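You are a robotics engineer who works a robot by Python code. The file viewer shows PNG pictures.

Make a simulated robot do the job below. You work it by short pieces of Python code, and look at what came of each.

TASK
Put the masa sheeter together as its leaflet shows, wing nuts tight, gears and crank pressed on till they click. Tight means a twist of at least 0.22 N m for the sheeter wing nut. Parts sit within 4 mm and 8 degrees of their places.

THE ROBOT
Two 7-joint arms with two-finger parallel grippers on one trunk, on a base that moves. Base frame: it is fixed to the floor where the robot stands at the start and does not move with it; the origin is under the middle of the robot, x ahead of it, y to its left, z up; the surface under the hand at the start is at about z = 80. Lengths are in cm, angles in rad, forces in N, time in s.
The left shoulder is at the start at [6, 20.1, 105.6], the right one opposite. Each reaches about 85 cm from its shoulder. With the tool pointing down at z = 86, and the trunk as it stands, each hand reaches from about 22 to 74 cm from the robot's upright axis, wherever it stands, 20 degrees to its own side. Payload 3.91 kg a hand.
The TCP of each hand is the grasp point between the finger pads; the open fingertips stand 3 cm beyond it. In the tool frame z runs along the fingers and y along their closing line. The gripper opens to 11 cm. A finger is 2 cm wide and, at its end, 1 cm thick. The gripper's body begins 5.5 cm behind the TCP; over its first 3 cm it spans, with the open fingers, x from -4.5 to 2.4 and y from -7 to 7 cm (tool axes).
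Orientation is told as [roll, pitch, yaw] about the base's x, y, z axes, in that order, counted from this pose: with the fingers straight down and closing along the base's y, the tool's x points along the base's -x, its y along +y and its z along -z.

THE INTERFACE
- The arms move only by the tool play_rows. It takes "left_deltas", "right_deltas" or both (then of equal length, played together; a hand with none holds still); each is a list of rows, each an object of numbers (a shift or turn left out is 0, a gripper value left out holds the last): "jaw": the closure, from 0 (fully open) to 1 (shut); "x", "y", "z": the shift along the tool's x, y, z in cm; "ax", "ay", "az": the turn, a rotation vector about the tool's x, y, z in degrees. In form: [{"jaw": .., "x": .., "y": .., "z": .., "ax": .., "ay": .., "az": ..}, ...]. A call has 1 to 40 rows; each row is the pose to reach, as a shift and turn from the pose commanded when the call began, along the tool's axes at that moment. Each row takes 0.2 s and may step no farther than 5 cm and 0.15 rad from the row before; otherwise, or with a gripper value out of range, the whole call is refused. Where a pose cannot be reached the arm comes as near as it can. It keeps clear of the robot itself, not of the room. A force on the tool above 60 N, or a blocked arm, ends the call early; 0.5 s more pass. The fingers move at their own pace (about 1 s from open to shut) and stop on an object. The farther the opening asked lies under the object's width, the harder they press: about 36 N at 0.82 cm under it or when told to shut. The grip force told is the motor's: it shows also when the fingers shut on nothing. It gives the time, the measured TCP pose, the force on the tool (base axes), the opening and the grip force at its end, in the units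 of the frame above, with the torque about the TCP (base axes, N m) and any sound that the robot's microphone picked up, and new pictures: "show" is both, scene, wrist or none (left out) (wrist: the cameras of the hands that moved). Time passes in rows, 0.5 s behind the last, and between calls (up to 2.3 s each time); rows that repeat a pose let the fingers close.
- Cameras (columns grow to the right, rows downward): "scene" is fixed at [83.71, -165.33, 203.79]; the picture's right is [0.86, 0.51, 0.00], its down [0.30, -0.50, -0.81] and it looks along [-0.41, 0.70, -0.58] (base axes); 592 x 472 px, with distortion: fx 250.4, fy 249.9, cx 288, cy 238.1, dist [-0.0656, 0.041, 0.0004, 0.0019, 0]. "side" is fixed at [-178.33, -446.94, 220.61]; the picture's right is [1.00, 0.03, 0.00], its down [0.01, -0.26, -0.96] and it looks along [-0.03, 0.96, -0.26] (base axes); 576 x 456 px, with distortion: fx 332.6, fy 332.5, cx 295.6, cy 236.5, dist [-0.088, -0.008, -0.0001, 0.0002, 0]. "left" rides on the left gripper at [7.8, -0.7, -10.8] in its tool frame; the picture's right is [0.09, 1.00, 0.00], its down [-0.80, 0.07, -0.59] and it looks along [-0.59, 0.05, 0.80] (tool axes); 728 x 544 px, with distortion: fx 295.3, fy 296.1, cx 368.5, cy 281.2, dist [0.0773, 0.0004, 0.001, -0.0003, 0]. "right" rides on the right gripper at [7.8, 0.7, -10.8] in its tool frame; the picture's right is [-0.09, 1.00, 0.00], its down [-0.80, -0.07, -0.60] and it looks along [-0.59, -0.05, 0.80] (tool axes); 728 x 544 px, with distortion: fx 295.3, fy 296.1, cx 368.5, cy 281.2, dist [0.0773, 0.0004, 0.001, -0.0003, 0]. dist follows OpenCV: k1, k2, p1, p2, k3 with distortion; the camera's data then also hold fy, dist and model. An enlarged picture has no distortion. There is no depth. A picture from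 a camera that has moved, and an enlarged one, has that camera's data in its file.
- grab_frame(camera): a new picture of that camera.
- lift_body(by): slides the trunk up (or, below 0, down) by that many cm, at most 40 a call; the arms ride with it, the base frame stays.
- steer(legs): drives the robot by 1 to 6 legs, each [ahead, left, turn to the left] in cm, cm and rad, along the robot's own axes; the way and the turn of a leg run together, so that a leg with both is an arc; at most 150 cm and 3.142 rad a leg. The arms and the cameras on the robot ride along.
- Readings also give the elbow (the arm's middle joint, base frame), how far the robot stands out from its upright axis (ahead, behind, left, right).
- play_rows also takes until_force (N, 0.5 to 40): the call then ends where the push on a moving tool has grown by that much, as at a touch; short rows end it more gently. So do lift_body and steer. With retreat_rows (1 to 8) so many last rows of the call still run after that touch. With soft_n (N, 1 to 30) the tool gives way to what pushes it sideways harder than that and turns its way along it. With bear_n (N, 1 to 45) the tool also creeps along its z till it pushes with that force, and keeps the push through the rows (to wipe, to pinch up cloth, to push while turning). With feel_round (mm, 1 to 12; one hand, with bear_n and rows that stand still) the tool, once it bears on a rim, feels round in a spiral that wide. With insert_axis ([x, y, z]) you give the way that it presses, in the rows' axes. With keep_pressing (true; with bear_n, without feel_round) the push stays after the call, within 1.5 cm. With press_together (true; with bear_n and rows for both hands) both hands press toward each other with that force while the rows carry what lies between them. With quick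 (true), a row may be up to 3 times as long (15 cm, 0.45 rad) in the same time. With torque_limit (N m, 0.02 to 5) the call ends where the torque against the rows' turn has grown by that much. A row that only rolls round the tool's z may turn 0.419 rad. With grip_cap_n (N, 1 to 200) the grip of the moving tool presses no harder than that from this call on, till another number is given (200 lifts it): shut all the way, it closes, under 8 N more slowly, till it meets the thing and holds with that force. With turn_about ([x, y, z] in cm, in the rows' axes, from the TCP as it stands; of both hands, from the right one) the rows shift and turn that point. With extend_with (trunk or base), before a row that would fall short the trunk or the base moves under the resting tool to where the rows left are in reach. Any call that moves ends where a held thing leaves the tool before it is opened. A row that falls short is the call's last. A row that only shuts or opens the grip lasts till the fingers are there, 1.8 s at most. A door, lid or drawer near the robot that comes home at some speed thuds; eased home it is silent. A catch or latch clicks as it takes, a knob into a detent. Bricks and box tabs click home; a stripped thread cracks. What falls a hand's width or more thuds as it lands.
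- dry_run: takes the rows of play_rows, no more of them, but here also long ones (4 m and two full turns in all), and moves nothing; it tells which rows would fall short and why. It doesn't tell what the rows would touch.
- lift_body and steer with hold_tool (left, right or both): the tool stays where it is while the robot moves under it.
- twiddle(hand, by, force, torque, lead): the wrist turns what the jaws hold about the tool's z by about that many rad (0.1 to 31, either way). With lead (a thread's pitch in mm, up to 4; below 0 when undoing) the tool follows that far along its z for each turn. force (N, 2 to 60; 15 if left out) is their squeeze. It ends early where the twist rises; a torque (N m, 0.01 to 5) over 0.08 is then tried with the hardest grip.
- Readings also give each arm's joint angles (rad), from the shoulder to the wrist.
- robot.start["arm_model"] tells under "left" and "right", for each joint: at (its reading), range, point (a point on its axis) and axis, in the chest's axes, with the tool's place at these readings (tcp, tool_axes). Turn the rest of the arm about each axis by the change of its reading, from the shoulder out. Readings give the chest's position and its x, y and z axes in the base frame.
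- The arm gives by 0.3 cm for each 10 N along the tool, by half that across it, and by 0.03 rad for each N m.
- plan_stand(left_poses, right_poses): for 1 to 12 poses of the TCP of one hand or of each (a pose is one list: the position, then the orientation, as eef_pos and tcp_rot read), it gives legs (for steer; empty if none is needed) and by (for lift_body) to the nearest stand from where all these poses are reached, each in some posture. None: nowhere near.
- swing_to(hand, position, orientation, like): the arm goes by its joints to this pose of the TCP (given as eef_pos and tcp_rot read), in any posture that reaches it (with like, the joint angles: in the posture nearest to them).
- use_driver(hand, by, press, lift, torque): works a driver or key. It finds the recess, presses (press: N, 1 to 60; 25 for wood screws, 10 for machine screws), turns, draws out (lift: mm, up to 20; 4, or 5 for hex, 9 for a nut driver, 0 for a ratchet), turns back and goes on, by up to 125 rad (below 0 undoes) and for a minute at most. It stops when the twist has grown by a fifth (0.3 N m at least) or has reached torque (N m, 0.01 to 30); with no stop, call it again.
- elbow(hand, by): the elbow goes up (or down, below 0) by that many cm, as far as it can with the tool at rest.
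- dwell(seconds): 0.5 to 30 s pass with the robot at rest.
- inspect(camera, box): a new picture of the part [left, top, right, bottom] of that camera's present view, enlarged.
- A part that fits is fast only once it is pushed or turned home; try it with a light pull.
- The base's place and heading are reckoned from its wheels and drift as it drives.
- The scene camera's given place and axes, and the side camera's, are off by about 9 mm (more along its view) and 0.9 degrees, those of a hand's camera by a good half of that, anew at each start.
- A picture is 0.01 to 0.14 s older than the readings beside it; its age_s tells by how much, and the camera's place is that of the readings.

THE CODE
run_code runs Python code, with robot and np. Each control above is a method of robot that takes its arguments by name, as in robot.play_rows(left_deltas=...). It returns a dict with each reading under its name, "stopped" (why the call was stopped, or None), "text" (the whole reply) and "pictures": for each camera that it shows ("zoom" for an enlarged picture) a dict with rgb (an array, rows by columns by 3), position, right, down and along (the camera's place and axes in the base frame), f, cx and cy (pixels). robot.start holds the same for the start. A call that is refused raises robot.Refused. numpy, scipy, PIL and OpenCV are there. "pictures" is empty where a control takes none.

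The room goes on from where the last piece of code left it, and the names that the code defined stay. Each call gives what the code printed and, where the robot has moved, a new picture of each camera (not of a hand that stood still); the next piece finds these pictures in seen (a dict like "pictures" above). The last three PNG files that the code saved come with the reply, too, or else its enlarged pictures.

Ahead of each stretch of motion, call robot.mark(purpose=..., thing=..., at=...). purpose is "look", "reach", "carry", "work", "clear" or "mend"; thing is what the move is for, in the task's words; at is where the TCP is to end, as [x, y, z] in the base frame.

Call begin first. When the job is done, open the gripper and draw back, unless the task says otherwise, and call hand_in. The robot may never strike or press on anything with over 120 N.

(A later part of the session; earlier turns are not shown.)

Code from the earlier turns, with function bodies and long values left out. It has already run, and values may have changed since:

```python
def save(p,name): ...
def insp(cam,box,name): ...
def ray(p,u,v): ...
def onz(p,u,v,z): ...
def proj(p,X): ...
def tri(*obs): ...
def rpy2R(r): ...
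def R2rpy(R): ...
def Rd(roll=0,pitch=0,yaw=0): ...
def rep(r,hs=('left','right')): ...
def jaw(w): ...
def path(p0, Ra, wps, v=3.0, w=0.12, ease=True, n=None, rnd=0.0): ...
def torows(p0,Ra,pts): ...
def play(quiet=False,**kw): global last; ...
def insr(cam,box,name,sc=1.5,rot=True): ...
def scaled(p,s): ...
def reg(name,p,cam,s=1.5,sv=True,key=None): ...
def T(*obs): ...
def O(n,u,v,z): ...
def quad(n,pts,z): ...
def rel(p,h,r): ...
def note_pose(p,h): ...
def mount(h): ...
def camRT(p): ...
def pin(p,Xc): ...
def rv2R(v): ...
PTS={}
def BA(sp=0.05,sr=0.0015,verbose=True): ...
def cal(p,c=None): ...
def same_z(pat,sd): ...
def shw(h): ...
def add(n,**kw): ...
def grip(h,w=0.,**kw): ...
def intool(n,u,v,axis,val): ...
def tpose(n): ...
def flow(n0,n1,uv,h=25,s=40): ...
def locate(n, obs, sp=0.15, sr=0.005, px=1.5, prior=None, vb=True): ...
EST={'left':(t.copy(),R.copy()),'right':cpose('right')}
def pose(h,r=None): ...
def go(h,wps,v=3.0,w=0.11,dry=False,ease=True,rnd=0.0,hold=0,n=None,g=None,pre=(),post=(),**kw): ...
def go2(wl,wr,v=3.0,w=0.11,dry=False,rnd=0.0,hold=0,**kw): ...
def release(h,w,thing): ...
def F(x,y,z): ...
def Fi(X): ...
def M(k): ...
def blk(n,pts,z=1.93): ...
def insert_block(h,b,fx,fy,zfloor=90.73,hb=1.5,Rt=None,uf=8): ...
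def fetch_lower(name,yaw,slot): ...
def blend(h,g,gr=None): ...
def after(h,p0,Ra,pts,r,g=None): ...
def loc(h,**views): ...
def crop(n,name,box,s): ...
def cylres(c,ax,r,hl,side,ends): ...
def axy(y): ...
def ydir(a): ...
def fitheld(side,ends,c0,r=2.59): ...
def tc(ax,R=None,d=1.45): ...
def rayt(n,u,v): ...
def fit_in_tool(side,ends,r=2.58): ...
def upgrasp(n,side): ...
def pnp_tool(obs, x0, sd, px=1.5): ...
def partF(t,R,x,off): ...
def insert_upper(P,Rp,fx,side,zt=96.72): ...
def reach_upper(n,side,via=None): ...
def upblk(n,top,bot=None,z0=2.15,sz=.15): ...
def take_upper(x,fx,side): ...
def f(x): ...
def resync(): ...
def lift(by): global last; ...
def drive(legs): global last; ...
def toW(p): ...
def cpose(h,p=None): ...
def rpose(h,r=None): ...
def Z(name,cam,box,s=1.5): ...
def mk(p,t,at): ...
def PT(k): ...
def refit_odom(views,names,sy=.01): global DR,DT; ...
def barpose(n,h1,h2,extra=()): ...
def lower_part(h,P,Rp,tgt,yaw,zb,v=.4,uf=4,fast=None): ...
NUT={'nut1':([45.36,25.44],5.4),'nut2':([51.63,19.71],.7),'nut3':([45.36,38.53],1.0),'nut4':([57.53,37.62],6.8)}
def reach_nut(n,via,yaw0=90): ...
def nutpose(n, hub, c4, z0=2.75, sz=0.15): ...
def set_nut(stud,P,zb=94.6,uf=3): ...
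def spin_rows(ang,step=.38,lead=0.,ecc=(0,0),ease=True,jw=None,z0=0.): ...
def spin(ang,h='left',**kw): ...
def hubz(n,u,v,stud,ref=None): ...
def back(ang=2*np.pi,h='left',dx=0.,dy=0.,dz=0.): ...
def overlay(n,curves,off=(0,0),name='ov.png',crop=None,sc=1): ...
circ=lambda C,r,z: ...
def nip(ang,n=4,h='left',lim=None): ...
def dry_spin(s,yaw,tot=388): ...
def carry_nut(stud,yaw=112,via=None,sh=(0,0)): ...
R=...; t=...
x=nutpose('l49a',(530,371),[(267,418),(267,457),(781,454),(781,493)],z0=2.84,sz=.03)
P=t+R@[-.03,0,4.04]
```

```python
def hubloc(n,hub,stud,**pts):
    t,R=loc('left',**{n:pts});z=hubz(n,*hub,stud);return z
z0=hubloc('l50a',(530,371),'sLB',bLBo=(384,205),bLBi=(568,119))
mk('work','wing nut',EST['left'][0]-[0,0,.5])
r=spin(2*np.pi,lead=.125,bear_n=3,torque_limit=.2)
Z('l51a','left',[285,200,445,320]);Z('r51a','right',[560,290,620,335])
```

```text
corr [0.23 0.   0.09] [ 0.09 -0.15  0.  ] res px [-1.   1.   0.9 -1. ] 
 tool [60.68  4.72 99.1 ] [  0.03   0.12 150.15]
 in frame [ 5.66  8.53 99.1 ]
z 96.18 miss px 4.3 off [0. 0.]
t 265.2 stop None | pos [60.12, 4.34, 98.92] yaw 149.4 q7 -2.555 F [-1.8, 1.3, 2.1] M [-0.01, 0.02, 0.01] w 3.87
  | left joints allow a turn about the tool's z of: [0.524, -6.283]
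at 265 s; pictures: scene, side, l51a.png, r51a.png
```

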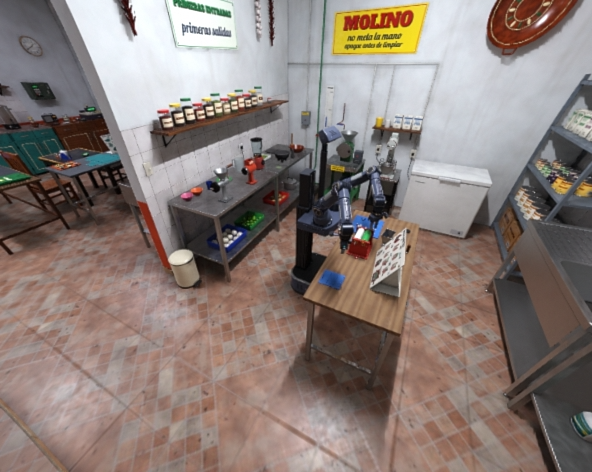

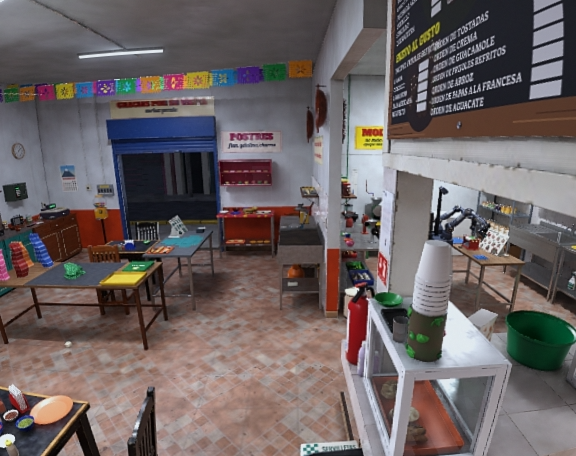

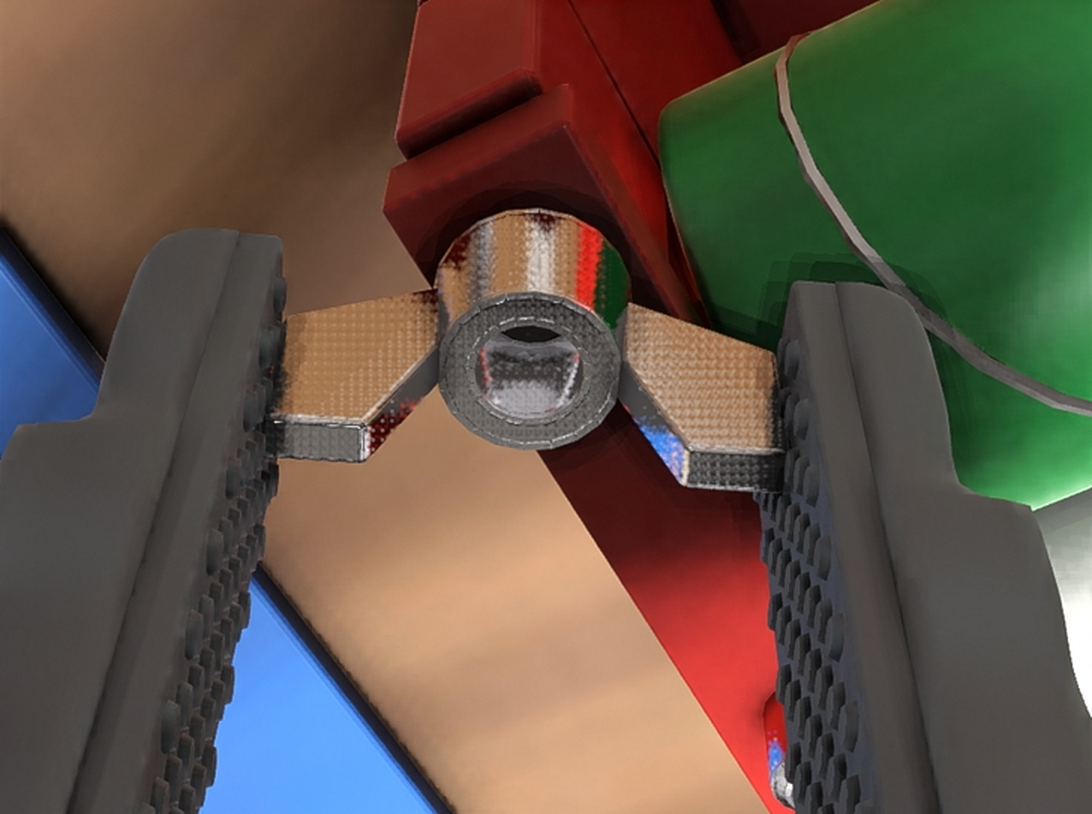

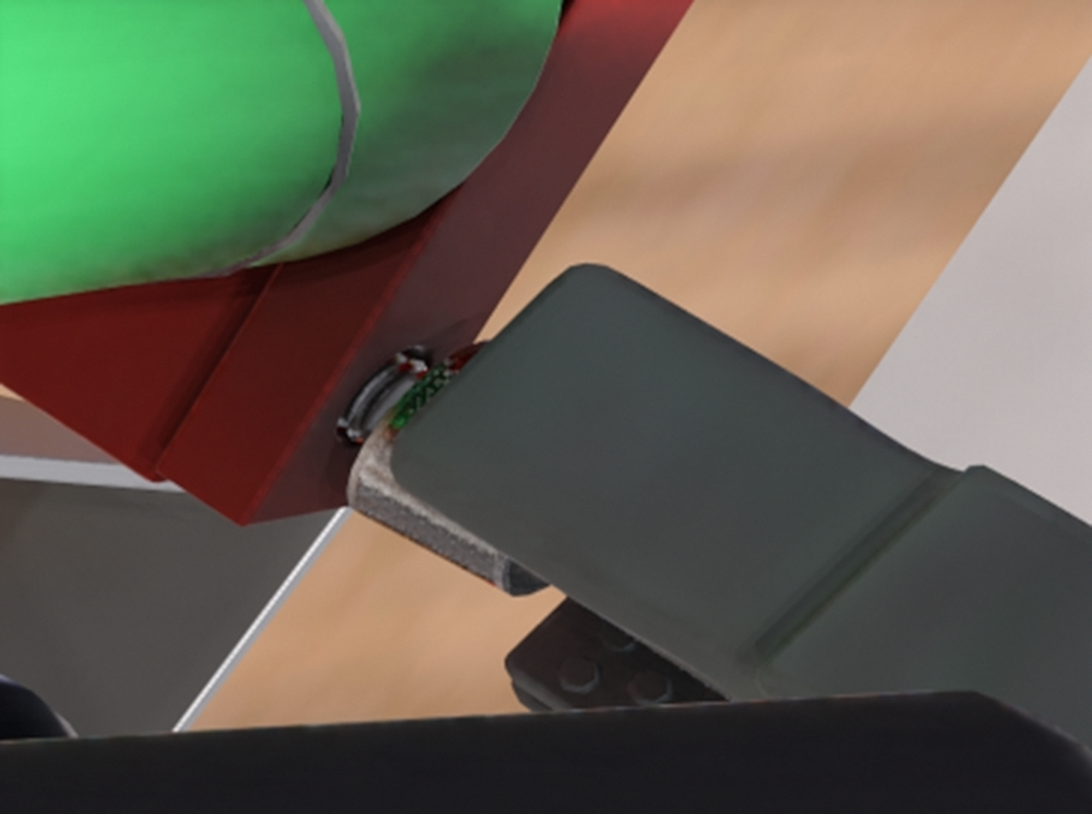

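```python
back(dz=-.07);r=spin(2*np.pi,lead=.125,torque_limit=.2);assert r['stopped'] is None
back();r=spin(2*np.pi,lead=.125,torque_limit=.2)
Z('l52a','left',[285,200,445,320]);Z('r52a','right',[560,290,620,335])
```

```text
back t 270.3 stop None | pos [60.15, 4.33, 98.87] yaw 149.6 q7 2.929 F [0.0, 0.3, -0.7] M [0.03, -0.01, -0.01] w 3.87 36.2
t 274.3 stop None | pos [60.24, 4.2, 98.68] yaw 149.8 q7 -2.546 F [-1.7, -0.3, -0.8] M [0.05, 0.13, 0.04] w 3.87
  | left joints allow a turn about the tool's z of: [0.524, -6.283]
 back t 279.2 stop None | pos [60.27, 4.39, 98.79] yaw 150.1 q7 2.934 F [-0.3, -0.1, 0.3] M [-0.02, 0.02, 0.02] w 3.87 36.4
t 283.2 stop None | pos [60.21, 4.3, 98.61] yaw 149.7 q7 -2.548 F [-1.8, 0.6, 1.4] M [0.16, 0.07, 0.01] w 3.87
  | left joints allow a turn about the tool's z of: [0.524, -6.283]
at 283 s; pictures: scene, side, l52a.png, r52a.png
```

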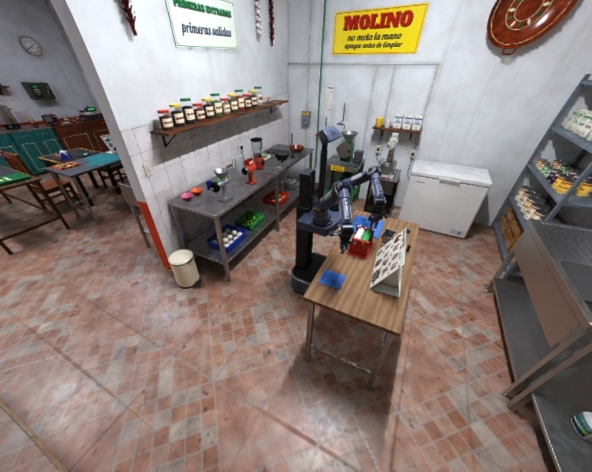

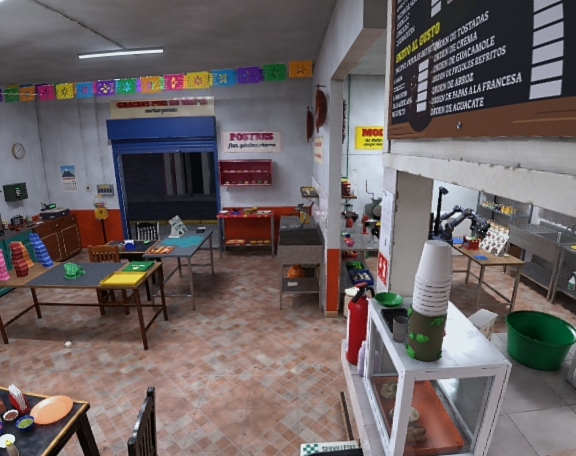

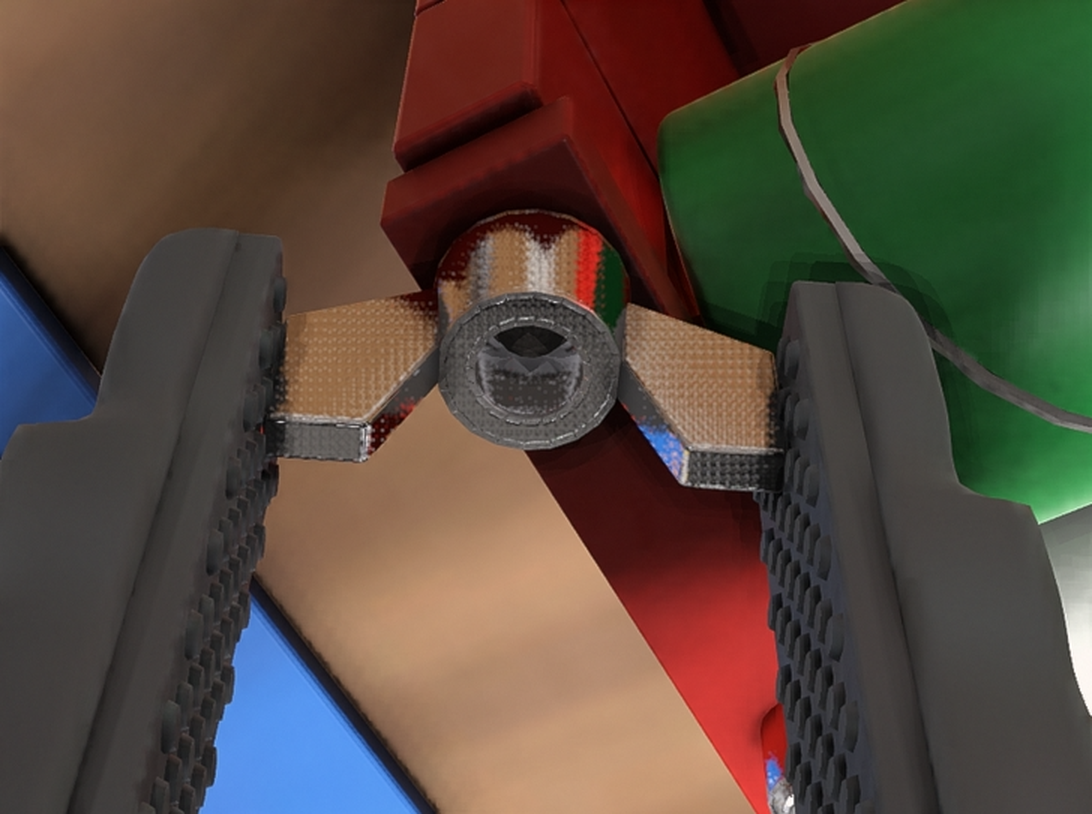

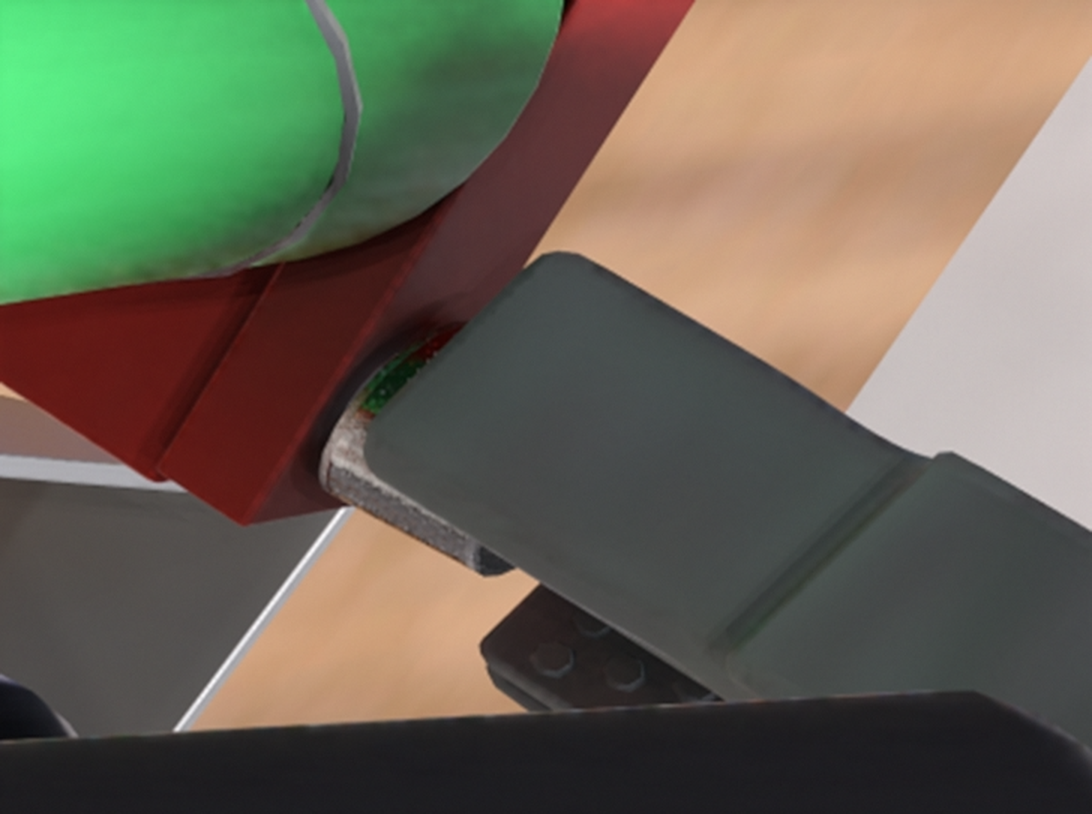

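```python
def spin_seat(tot,h='left',lim=.22,slow=.12,fast=.3,nslow=8):
    a=[];x=0;st=.15
    while x<tot-1e-6:
        rem=tot-x;st=min(fast,st+.1,max(slow,slow+(rem-nslow*slow)*.1));x=min(tot,x+st);a.append(x)
    rows=[dict(az=float(np.degrees(x)),z=float(.125*x/(2*np.pi))) for x in a]
    r=play(**{h+'_deltas':rows},quiet=True,torque_limit=lim)
    print(len(rows),'rows t',r['t'],'stop',r['stopped'] and r['stopped'][:70],'yaw',round(np.degrees(r[h+'_tcp_rot'][2]),1),'q7',r[h+'_joint angles'][6],'F',r[h+'_force'],'M',r[h+'_moment'],'w',r[h+'_gripper_width'])
    for l in r['text'].split('\n'):
        if 'sound' in l or 'heard' in l or 'allow' in l: print(l)
    return r
back();r=spin_seat(2*np.pi+.1)
Z('l53a','left',[285,200,445,320]);Z('r53a','right',[560,290,620,335])
```

```text
back t 288.6 stop None | pos [60.24, 4.31, 98.6] yaw 150.1 q7 2.913 F [0.2, 0.2, 0.5] M [0.02, 0.0, 0.05] w 3.87 35.9
29 rows t 294.8 stop None yaw 144.1 q7 -2.637 F [1.4, -2.1, -0.2] M [0.0, -0.03, 0.08] w 3.87
left joints allow a turn about the tool's z of: [0.524, -6.283]
at 295 s; pictures: scene, left, side, l53a.png, r53a.png
```

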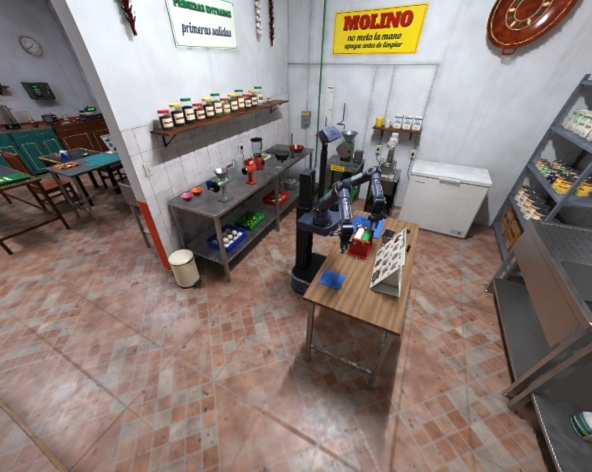

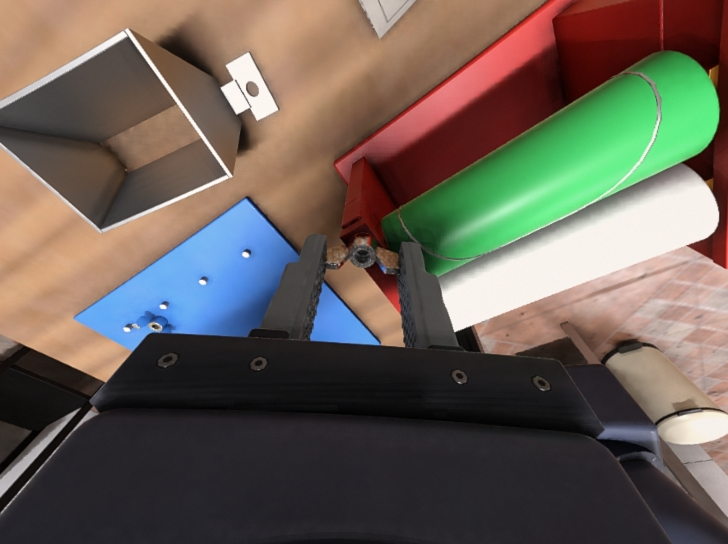

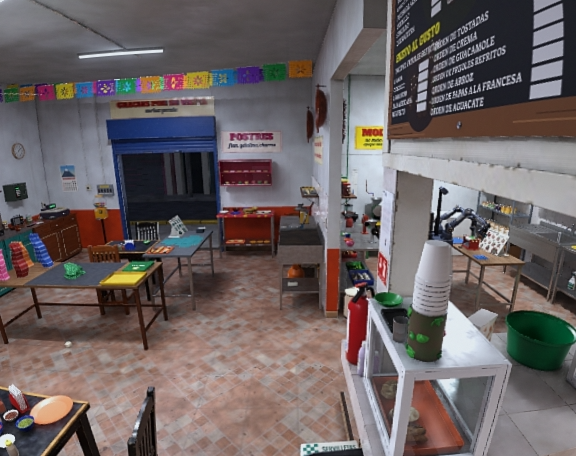

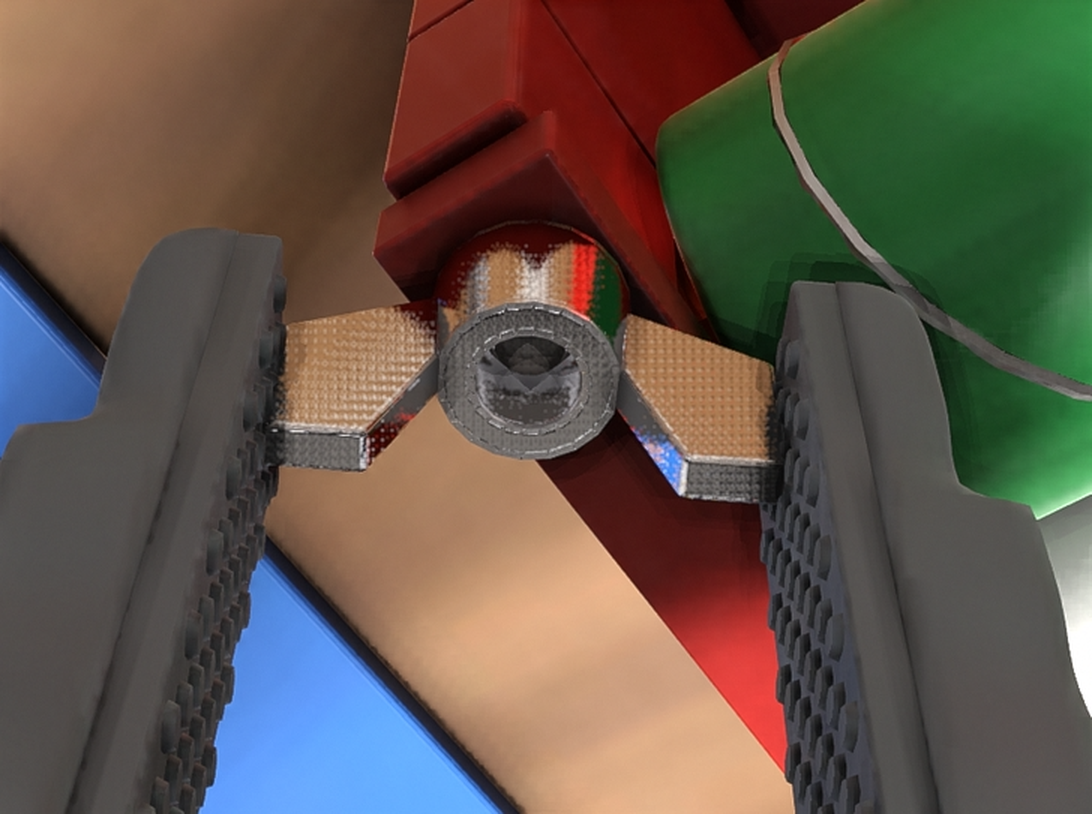

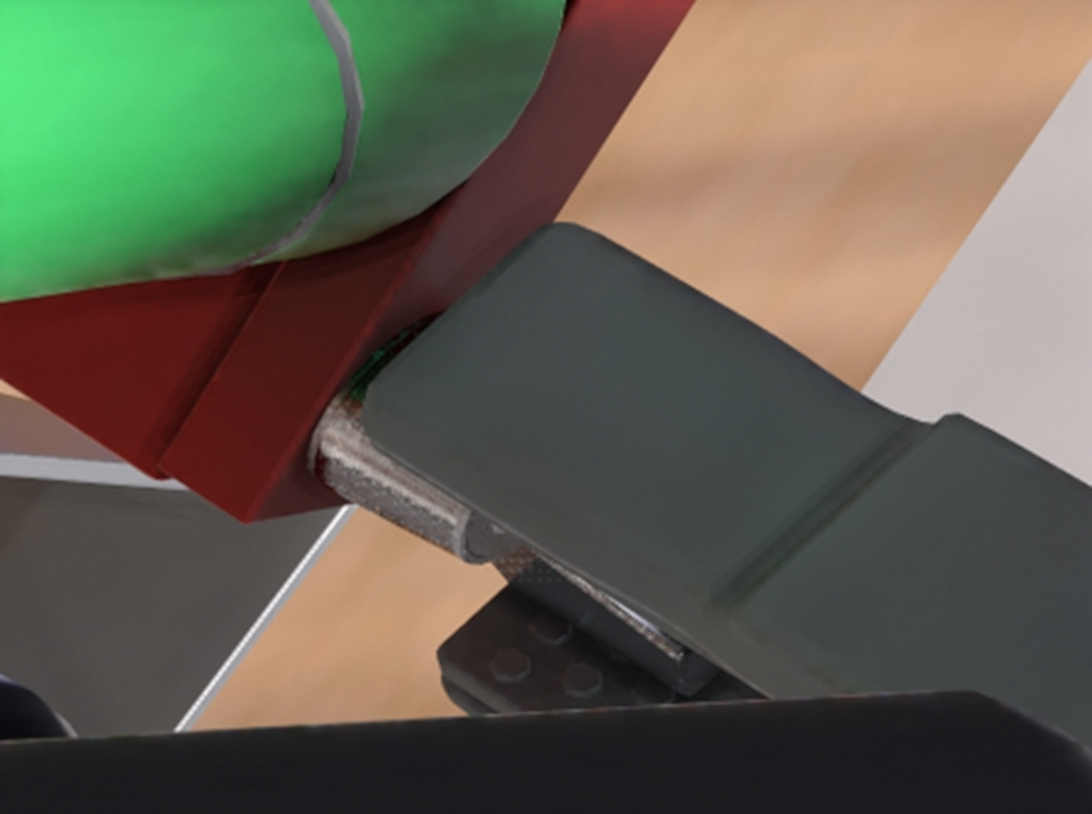

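```python
r=nip(.28,n=7,lim=.45)
```

```text
t 296.6 stop None yaw 128.5 F [2.2, -1.2, 2.5] M [-0.02, -0.05, 0.39] w 3.87
at 297 s; pictures: scene, left, side
```

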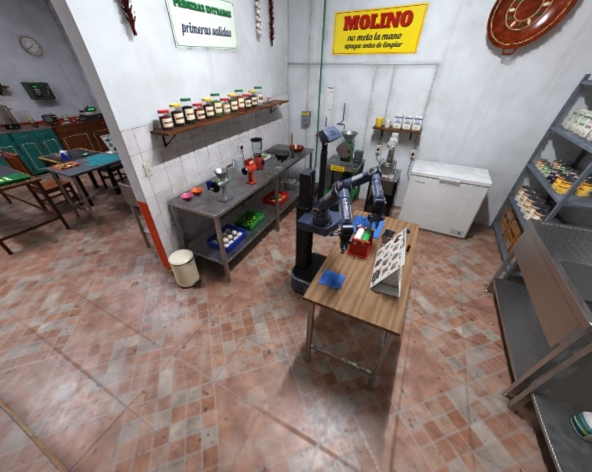

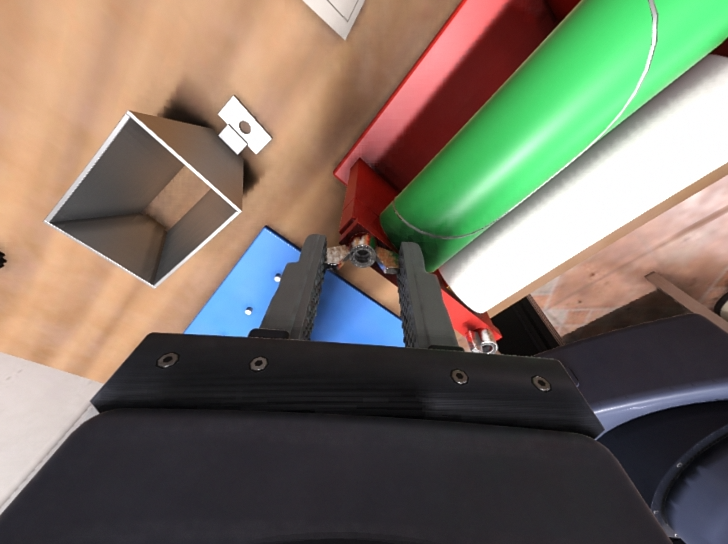

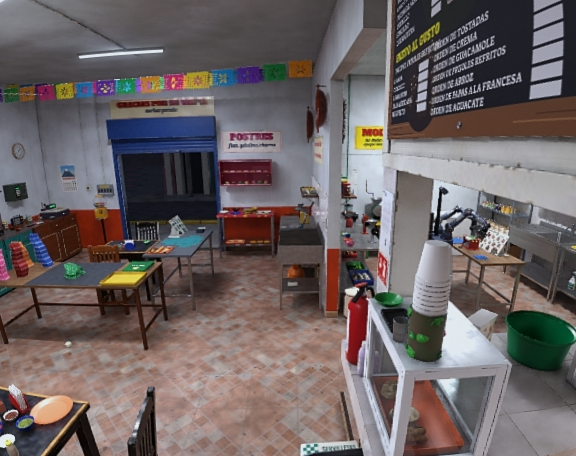

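```python
mk('clear','wing nut',[60.7,4.7,102]);r=grip('left',5.2,quiet=True);resync();t,R=EST['left'];print(t,np.degrees(R2rpy(R)),r['left_moment'])
def reach_nut(n,via,yaw0=90):
    c,a=NUT[n];g=np.array([*c,84.7]);Rg=Rd(0,0,a+yaw0);mk('reach','wing nut',g)
    wp=via+[([g[0],g[1],90.5],Rg,5.2),(g,Rg)]
    return go('left',wp,v=3.2,w=.14,rnd=.7)
via=[(t+[0,0,3.2],Rd(0,0,133)),([59.5,20,101.5],Rd(0,0,205))]
c4,a4=NUT['nut4'];g=np.array([*c4,84.7]);Rg=Rd(0,0,a4-90)
d=go('left',via+[([g[0],g[1],90.5],Rg,5.2),(g,Rg)],v=3.2,w=.14,rnd=.7,dry=True)
if 'every row' in d['text']:
    r=reach_nut('nut4',via,yaw0=-90)
    Z('l54a','left',[285,200,445,320]);Z('r54a','right',[490,195,650,330])
```

```text
[60.41  4.63 98.43] [  0.13   0.01 128.06] [-0.02, -0.02, -0.01]
23 every row is in reach
t 302.5 stopped: None
  left [57.35 37.32 84.76] rpy [  0.06  -0.06 -83.14] F [-0.3, -0.2, -1.2] M [0.0, 0.04, 0.0] w 5.17 g 0.0 q [ 0.07  0.75 -0.08  1.91 -0.62  0.52 -1.03]
  | left joints allow a turn about the tool's z of: [2.269, -5.411]
  est [57.52 37.67 84.72] [  0.03  -0.02 -83.09]
at 302 s; pictures: scene, left, side, l54a.png, r54a.png
```

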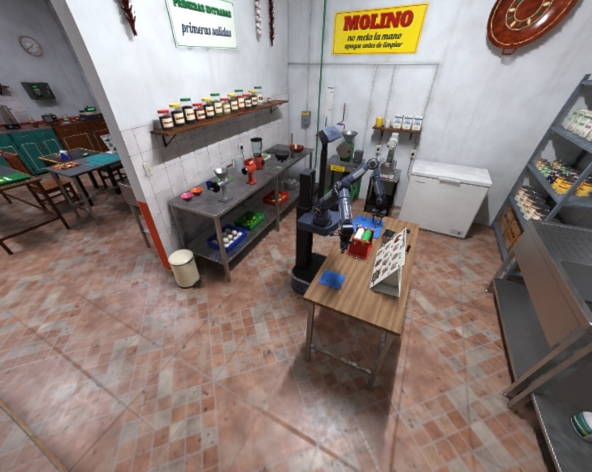

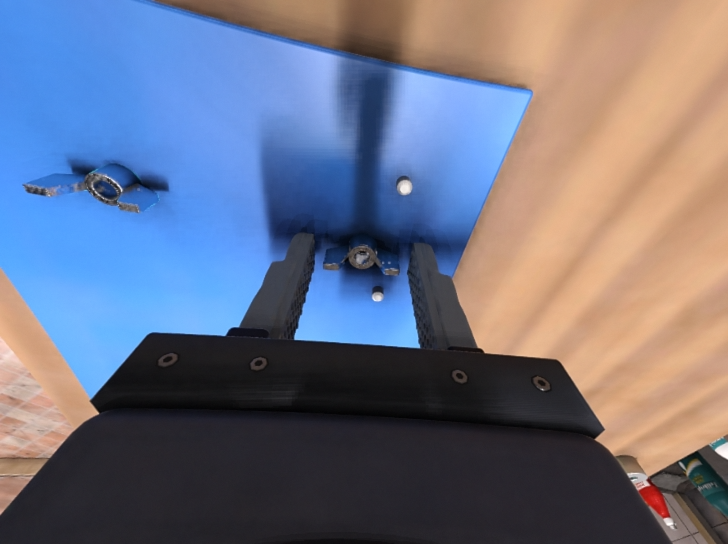

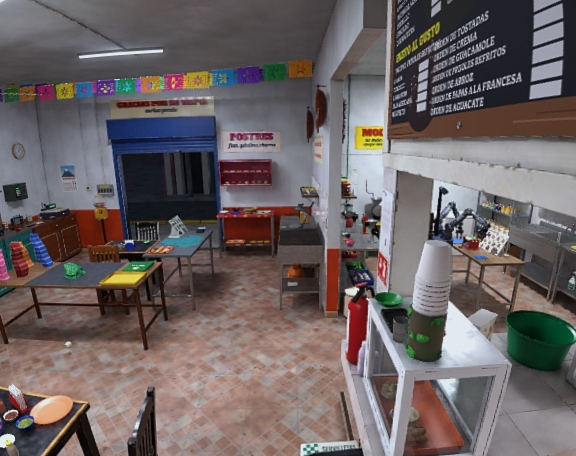

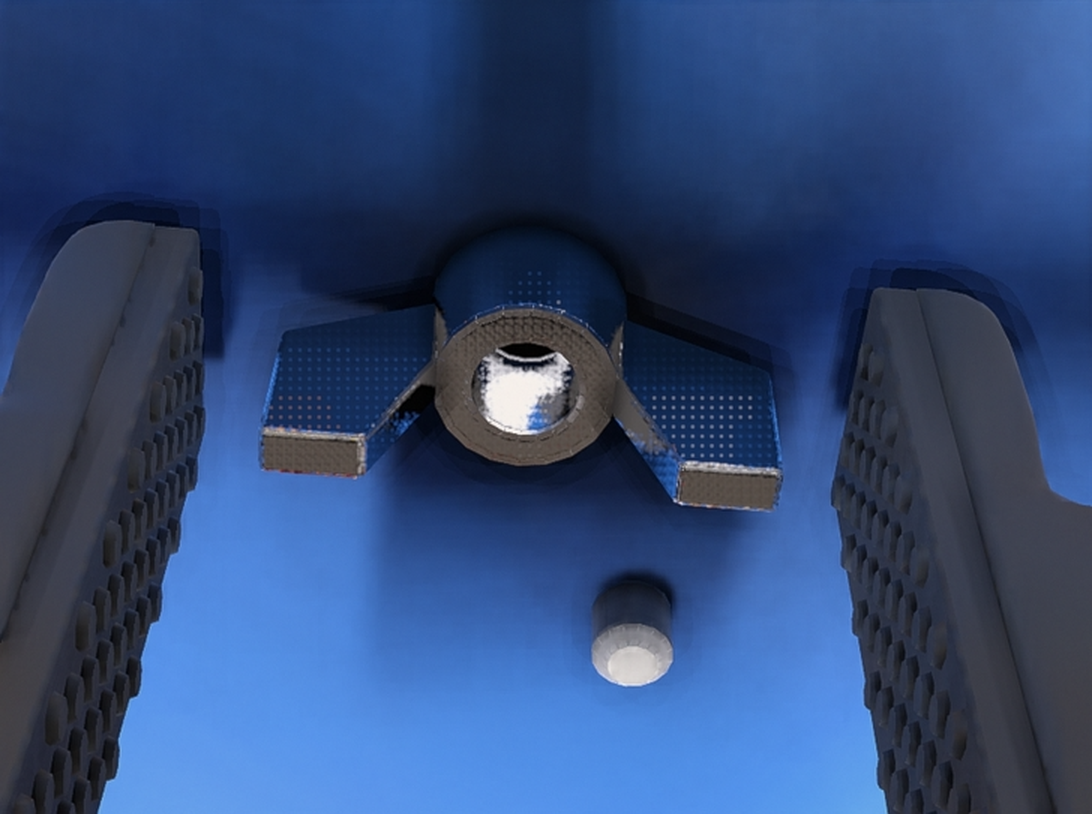

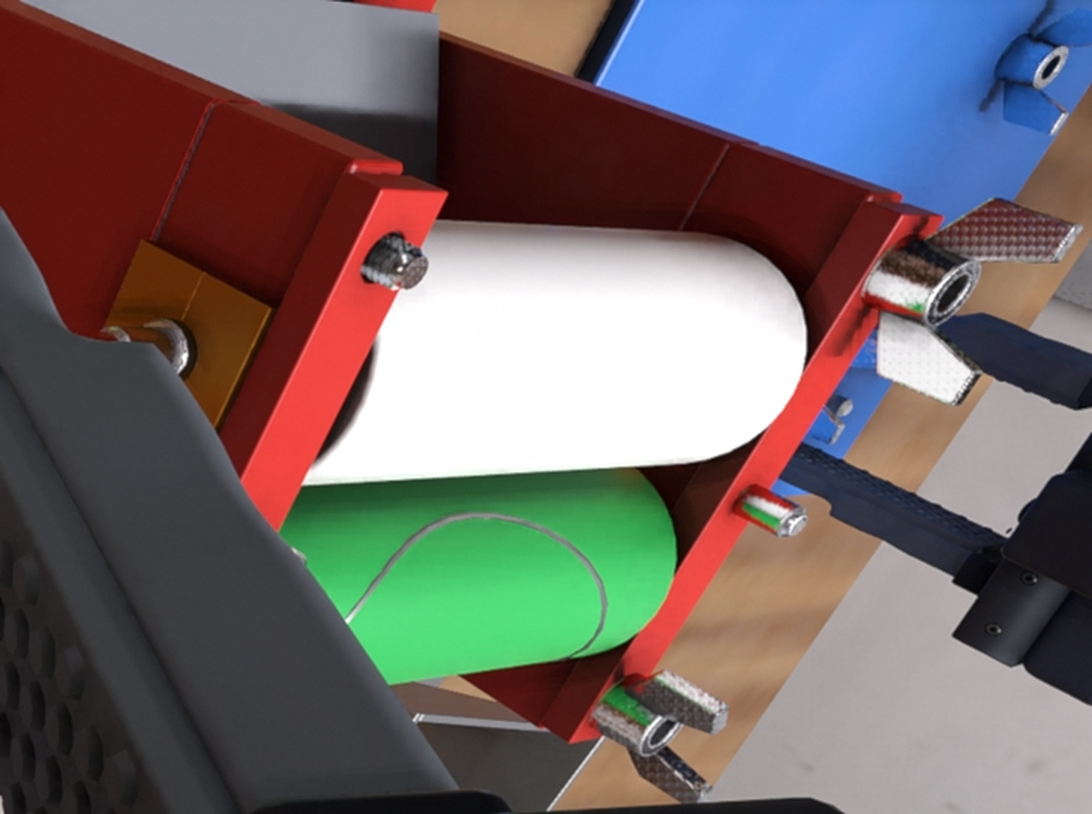

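```python
x=nutpose('l54a',(524,388),[(262,432),(260,471),(781,473),(777,510)],z0=2.8,sz=.05)
r=carry_nut('sRF',130,via=[([55.5,23,103],Rd(0,0,-10)),([52,3,103.5],Rd(0,0,70))],sh=(-.12,-.02))
Z('l55a','left',[285,200,445,320]);Z('l55b','left',[60,120,380,360]);Z('r55a','right',[515,215,595,275])
```

```text
part in tool [-0.18 -0.02  2.86] [0.63 1.1  0.12] res [ 0.3  2.8 -1.7 -2.5  0.2  1.3  2.7 -2.9 -1.5  1.7]
w 3.89 36.1
Traceback (most recent call last):
  File "code119", line 2, in <module>
    r=carry_nut('sRF',130,via=[([55.5,23,103],Rd(0,0,-10)),([52,3,103.5],Rd(0,0,70))],sh=(-.12,-.02))
  File "code110", line 7, in carry_nut
    d=go('left',wp,v=3.,rnd=.8,dry=True);assert 'every row' in d['text']
  File "code27", line 19, in go
    r=robot.dry_run(**{h+'_deltas':rows}); print(len(rows),r['text']); return r
Refused: the rows must be a list of 1 to 40 entries
at 304 s; pictures: scene, left, side
```

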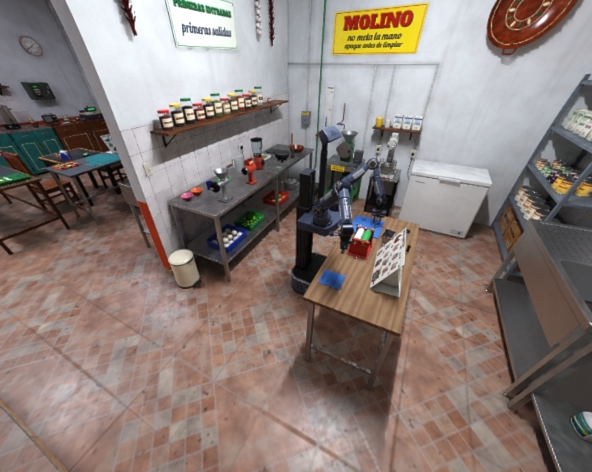

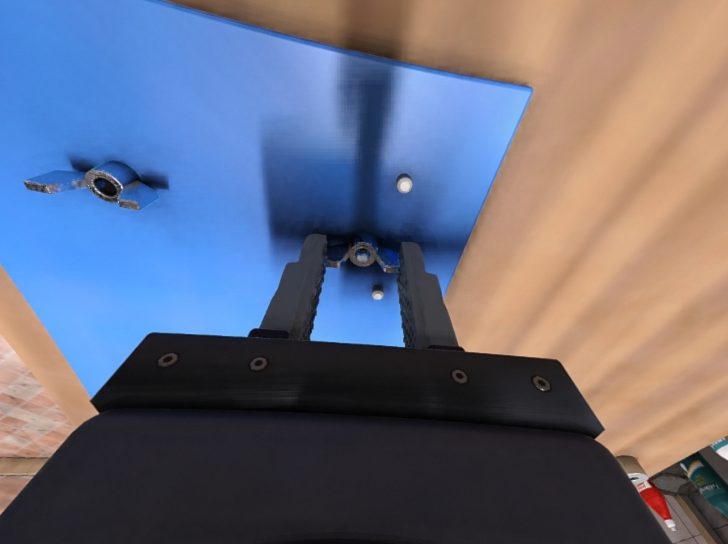

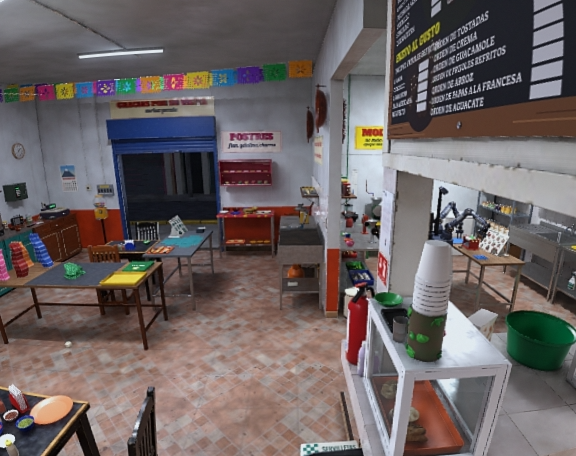

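```python
def carry2(stud,yaw,via):
    S=M(stud);hv=np.array([S[0],S[1],99.75]);Rt=Rd(0,0,yaw);mk('carry','wing nut',hv-[0,0,.6]);t,R=EST['left']
    wp=[(t+[0,0,3],R)]+via+[(hv+[0,1.2,1.6],Rt),(hv,Rt)]
    d=go('left',wp,v=3.,w=.14,rnd=.8,dry=True);assert 'every row' in d['text']
    return go('left',wp,v=3.,w=.14,rnd=.8)
r=carry2('sRF',130,[([57,34,96],Rd(0,0,-55)),([55.5,21,103],Rd(0,0,0)),([52,3,103.5],Rd(0,0,72))])
Z('l55a','left',[285,200,445,320]);Z('l55b','left',[60,120,380,360]);Z('r55a','right',[515,215,595,275])
```

```text
31 every row is in reach
t 310.2 stopped: None
  left [ 49.97 -13.19  99.73] rpy [ -0.23   0.06 129.55] F [0.5, -0.1, -0.6] M [0.0, 0.0, -0.02] w 3.89 g 36.8 q [-1.33  1.29 -0.71  1.04  0.51  1.28  3.01]
  | left joints allow a turn about the tool's z of: [6.283, 0.0]
  est [ 50.23 -12.82  99.78] [ -0.1    0.05 129.91]
at 310 s; pictures: scene, left, side, l55a.png, l55b.png, r55a.png
```

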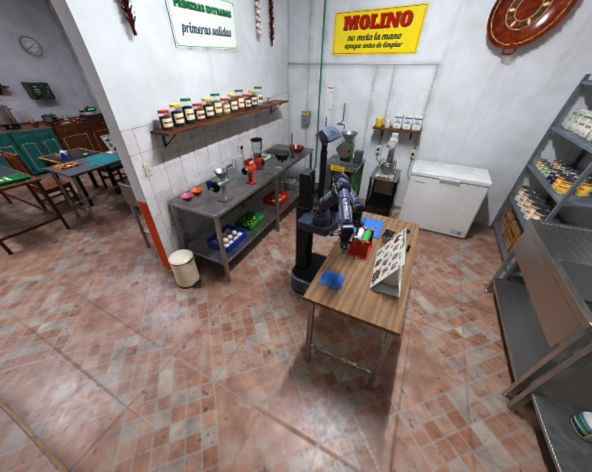

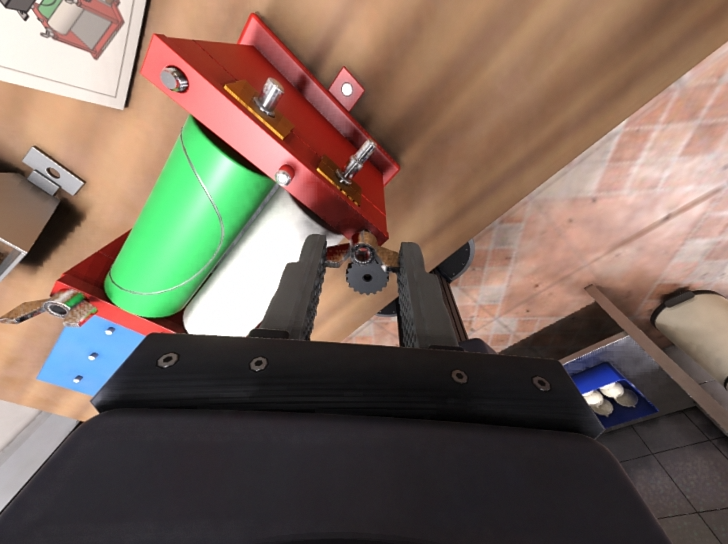

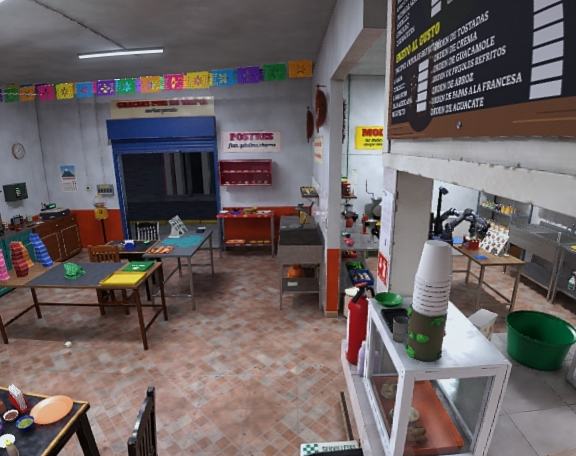

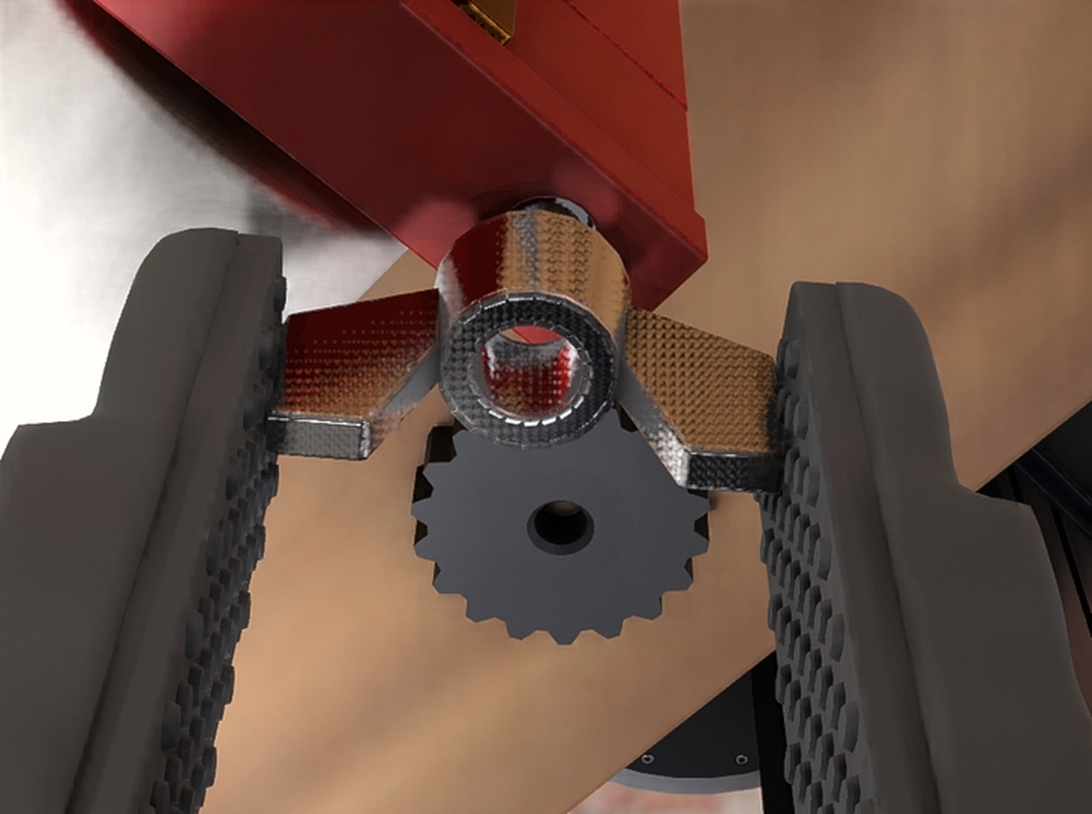

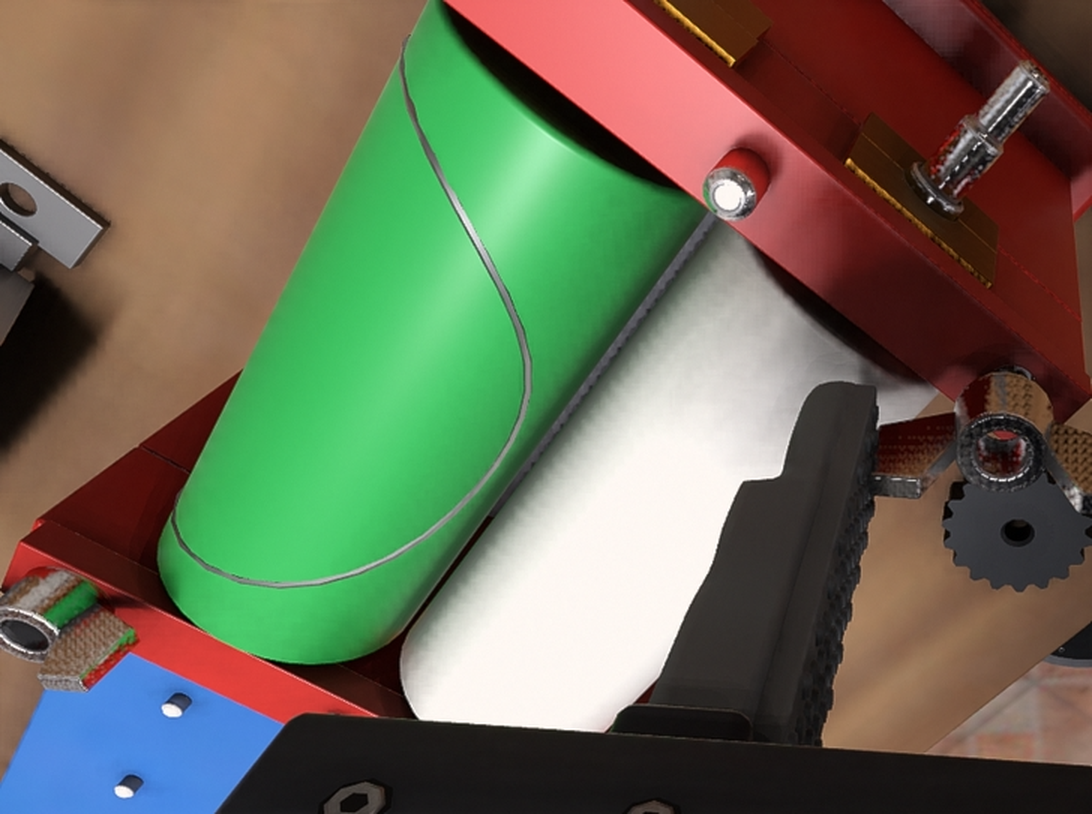

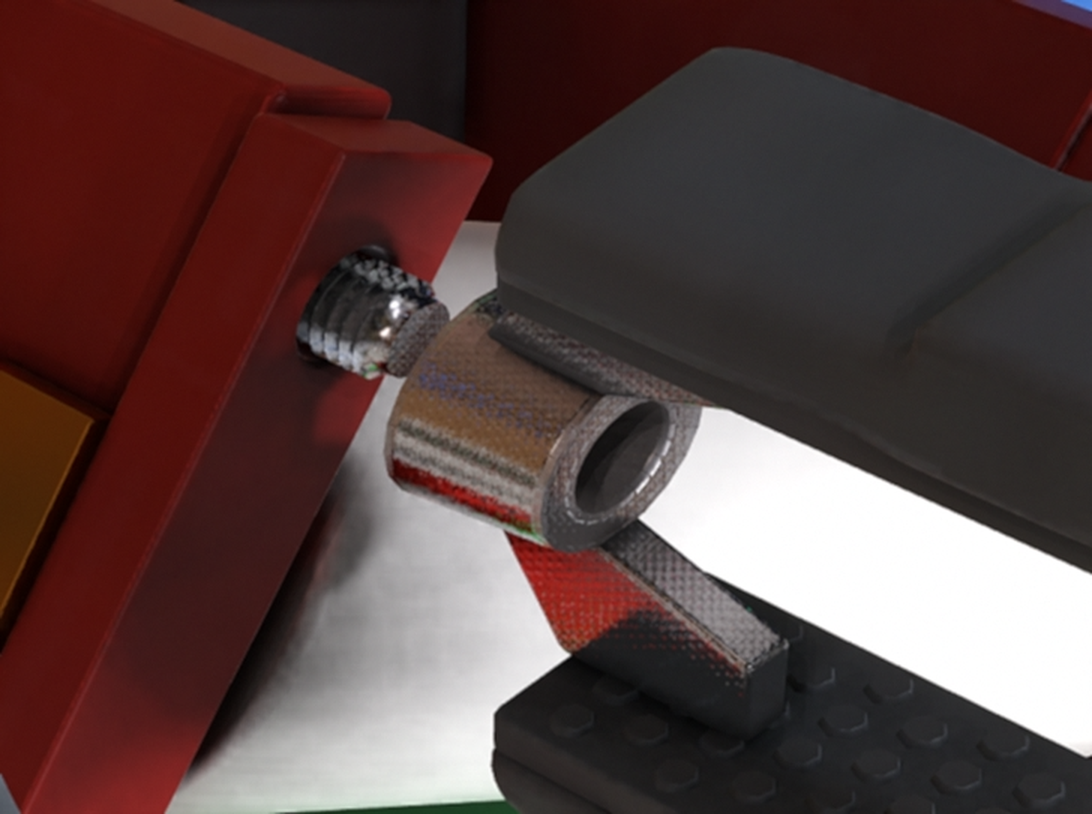

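```python
Z('l55c','left',[135,20,415,230])
for k in ['peg1','peg2','peg3','hopH1']: print(k,proj(cal('l55b'),[PTS[k]]))
print(proj(cal('l55c'),[M('sRB'),PTS['boltR']]))
```

```text
peg1 [[227.82 613.66]]
peg2 [[172.91 707.72]]
peg3 [[124.92 788.79]]
hopH1 [[ 18.13 198.1 ]]
[[137.79 232.44]
 [817.3  250.47]]
at 310 s; pictures: l55c.png
```

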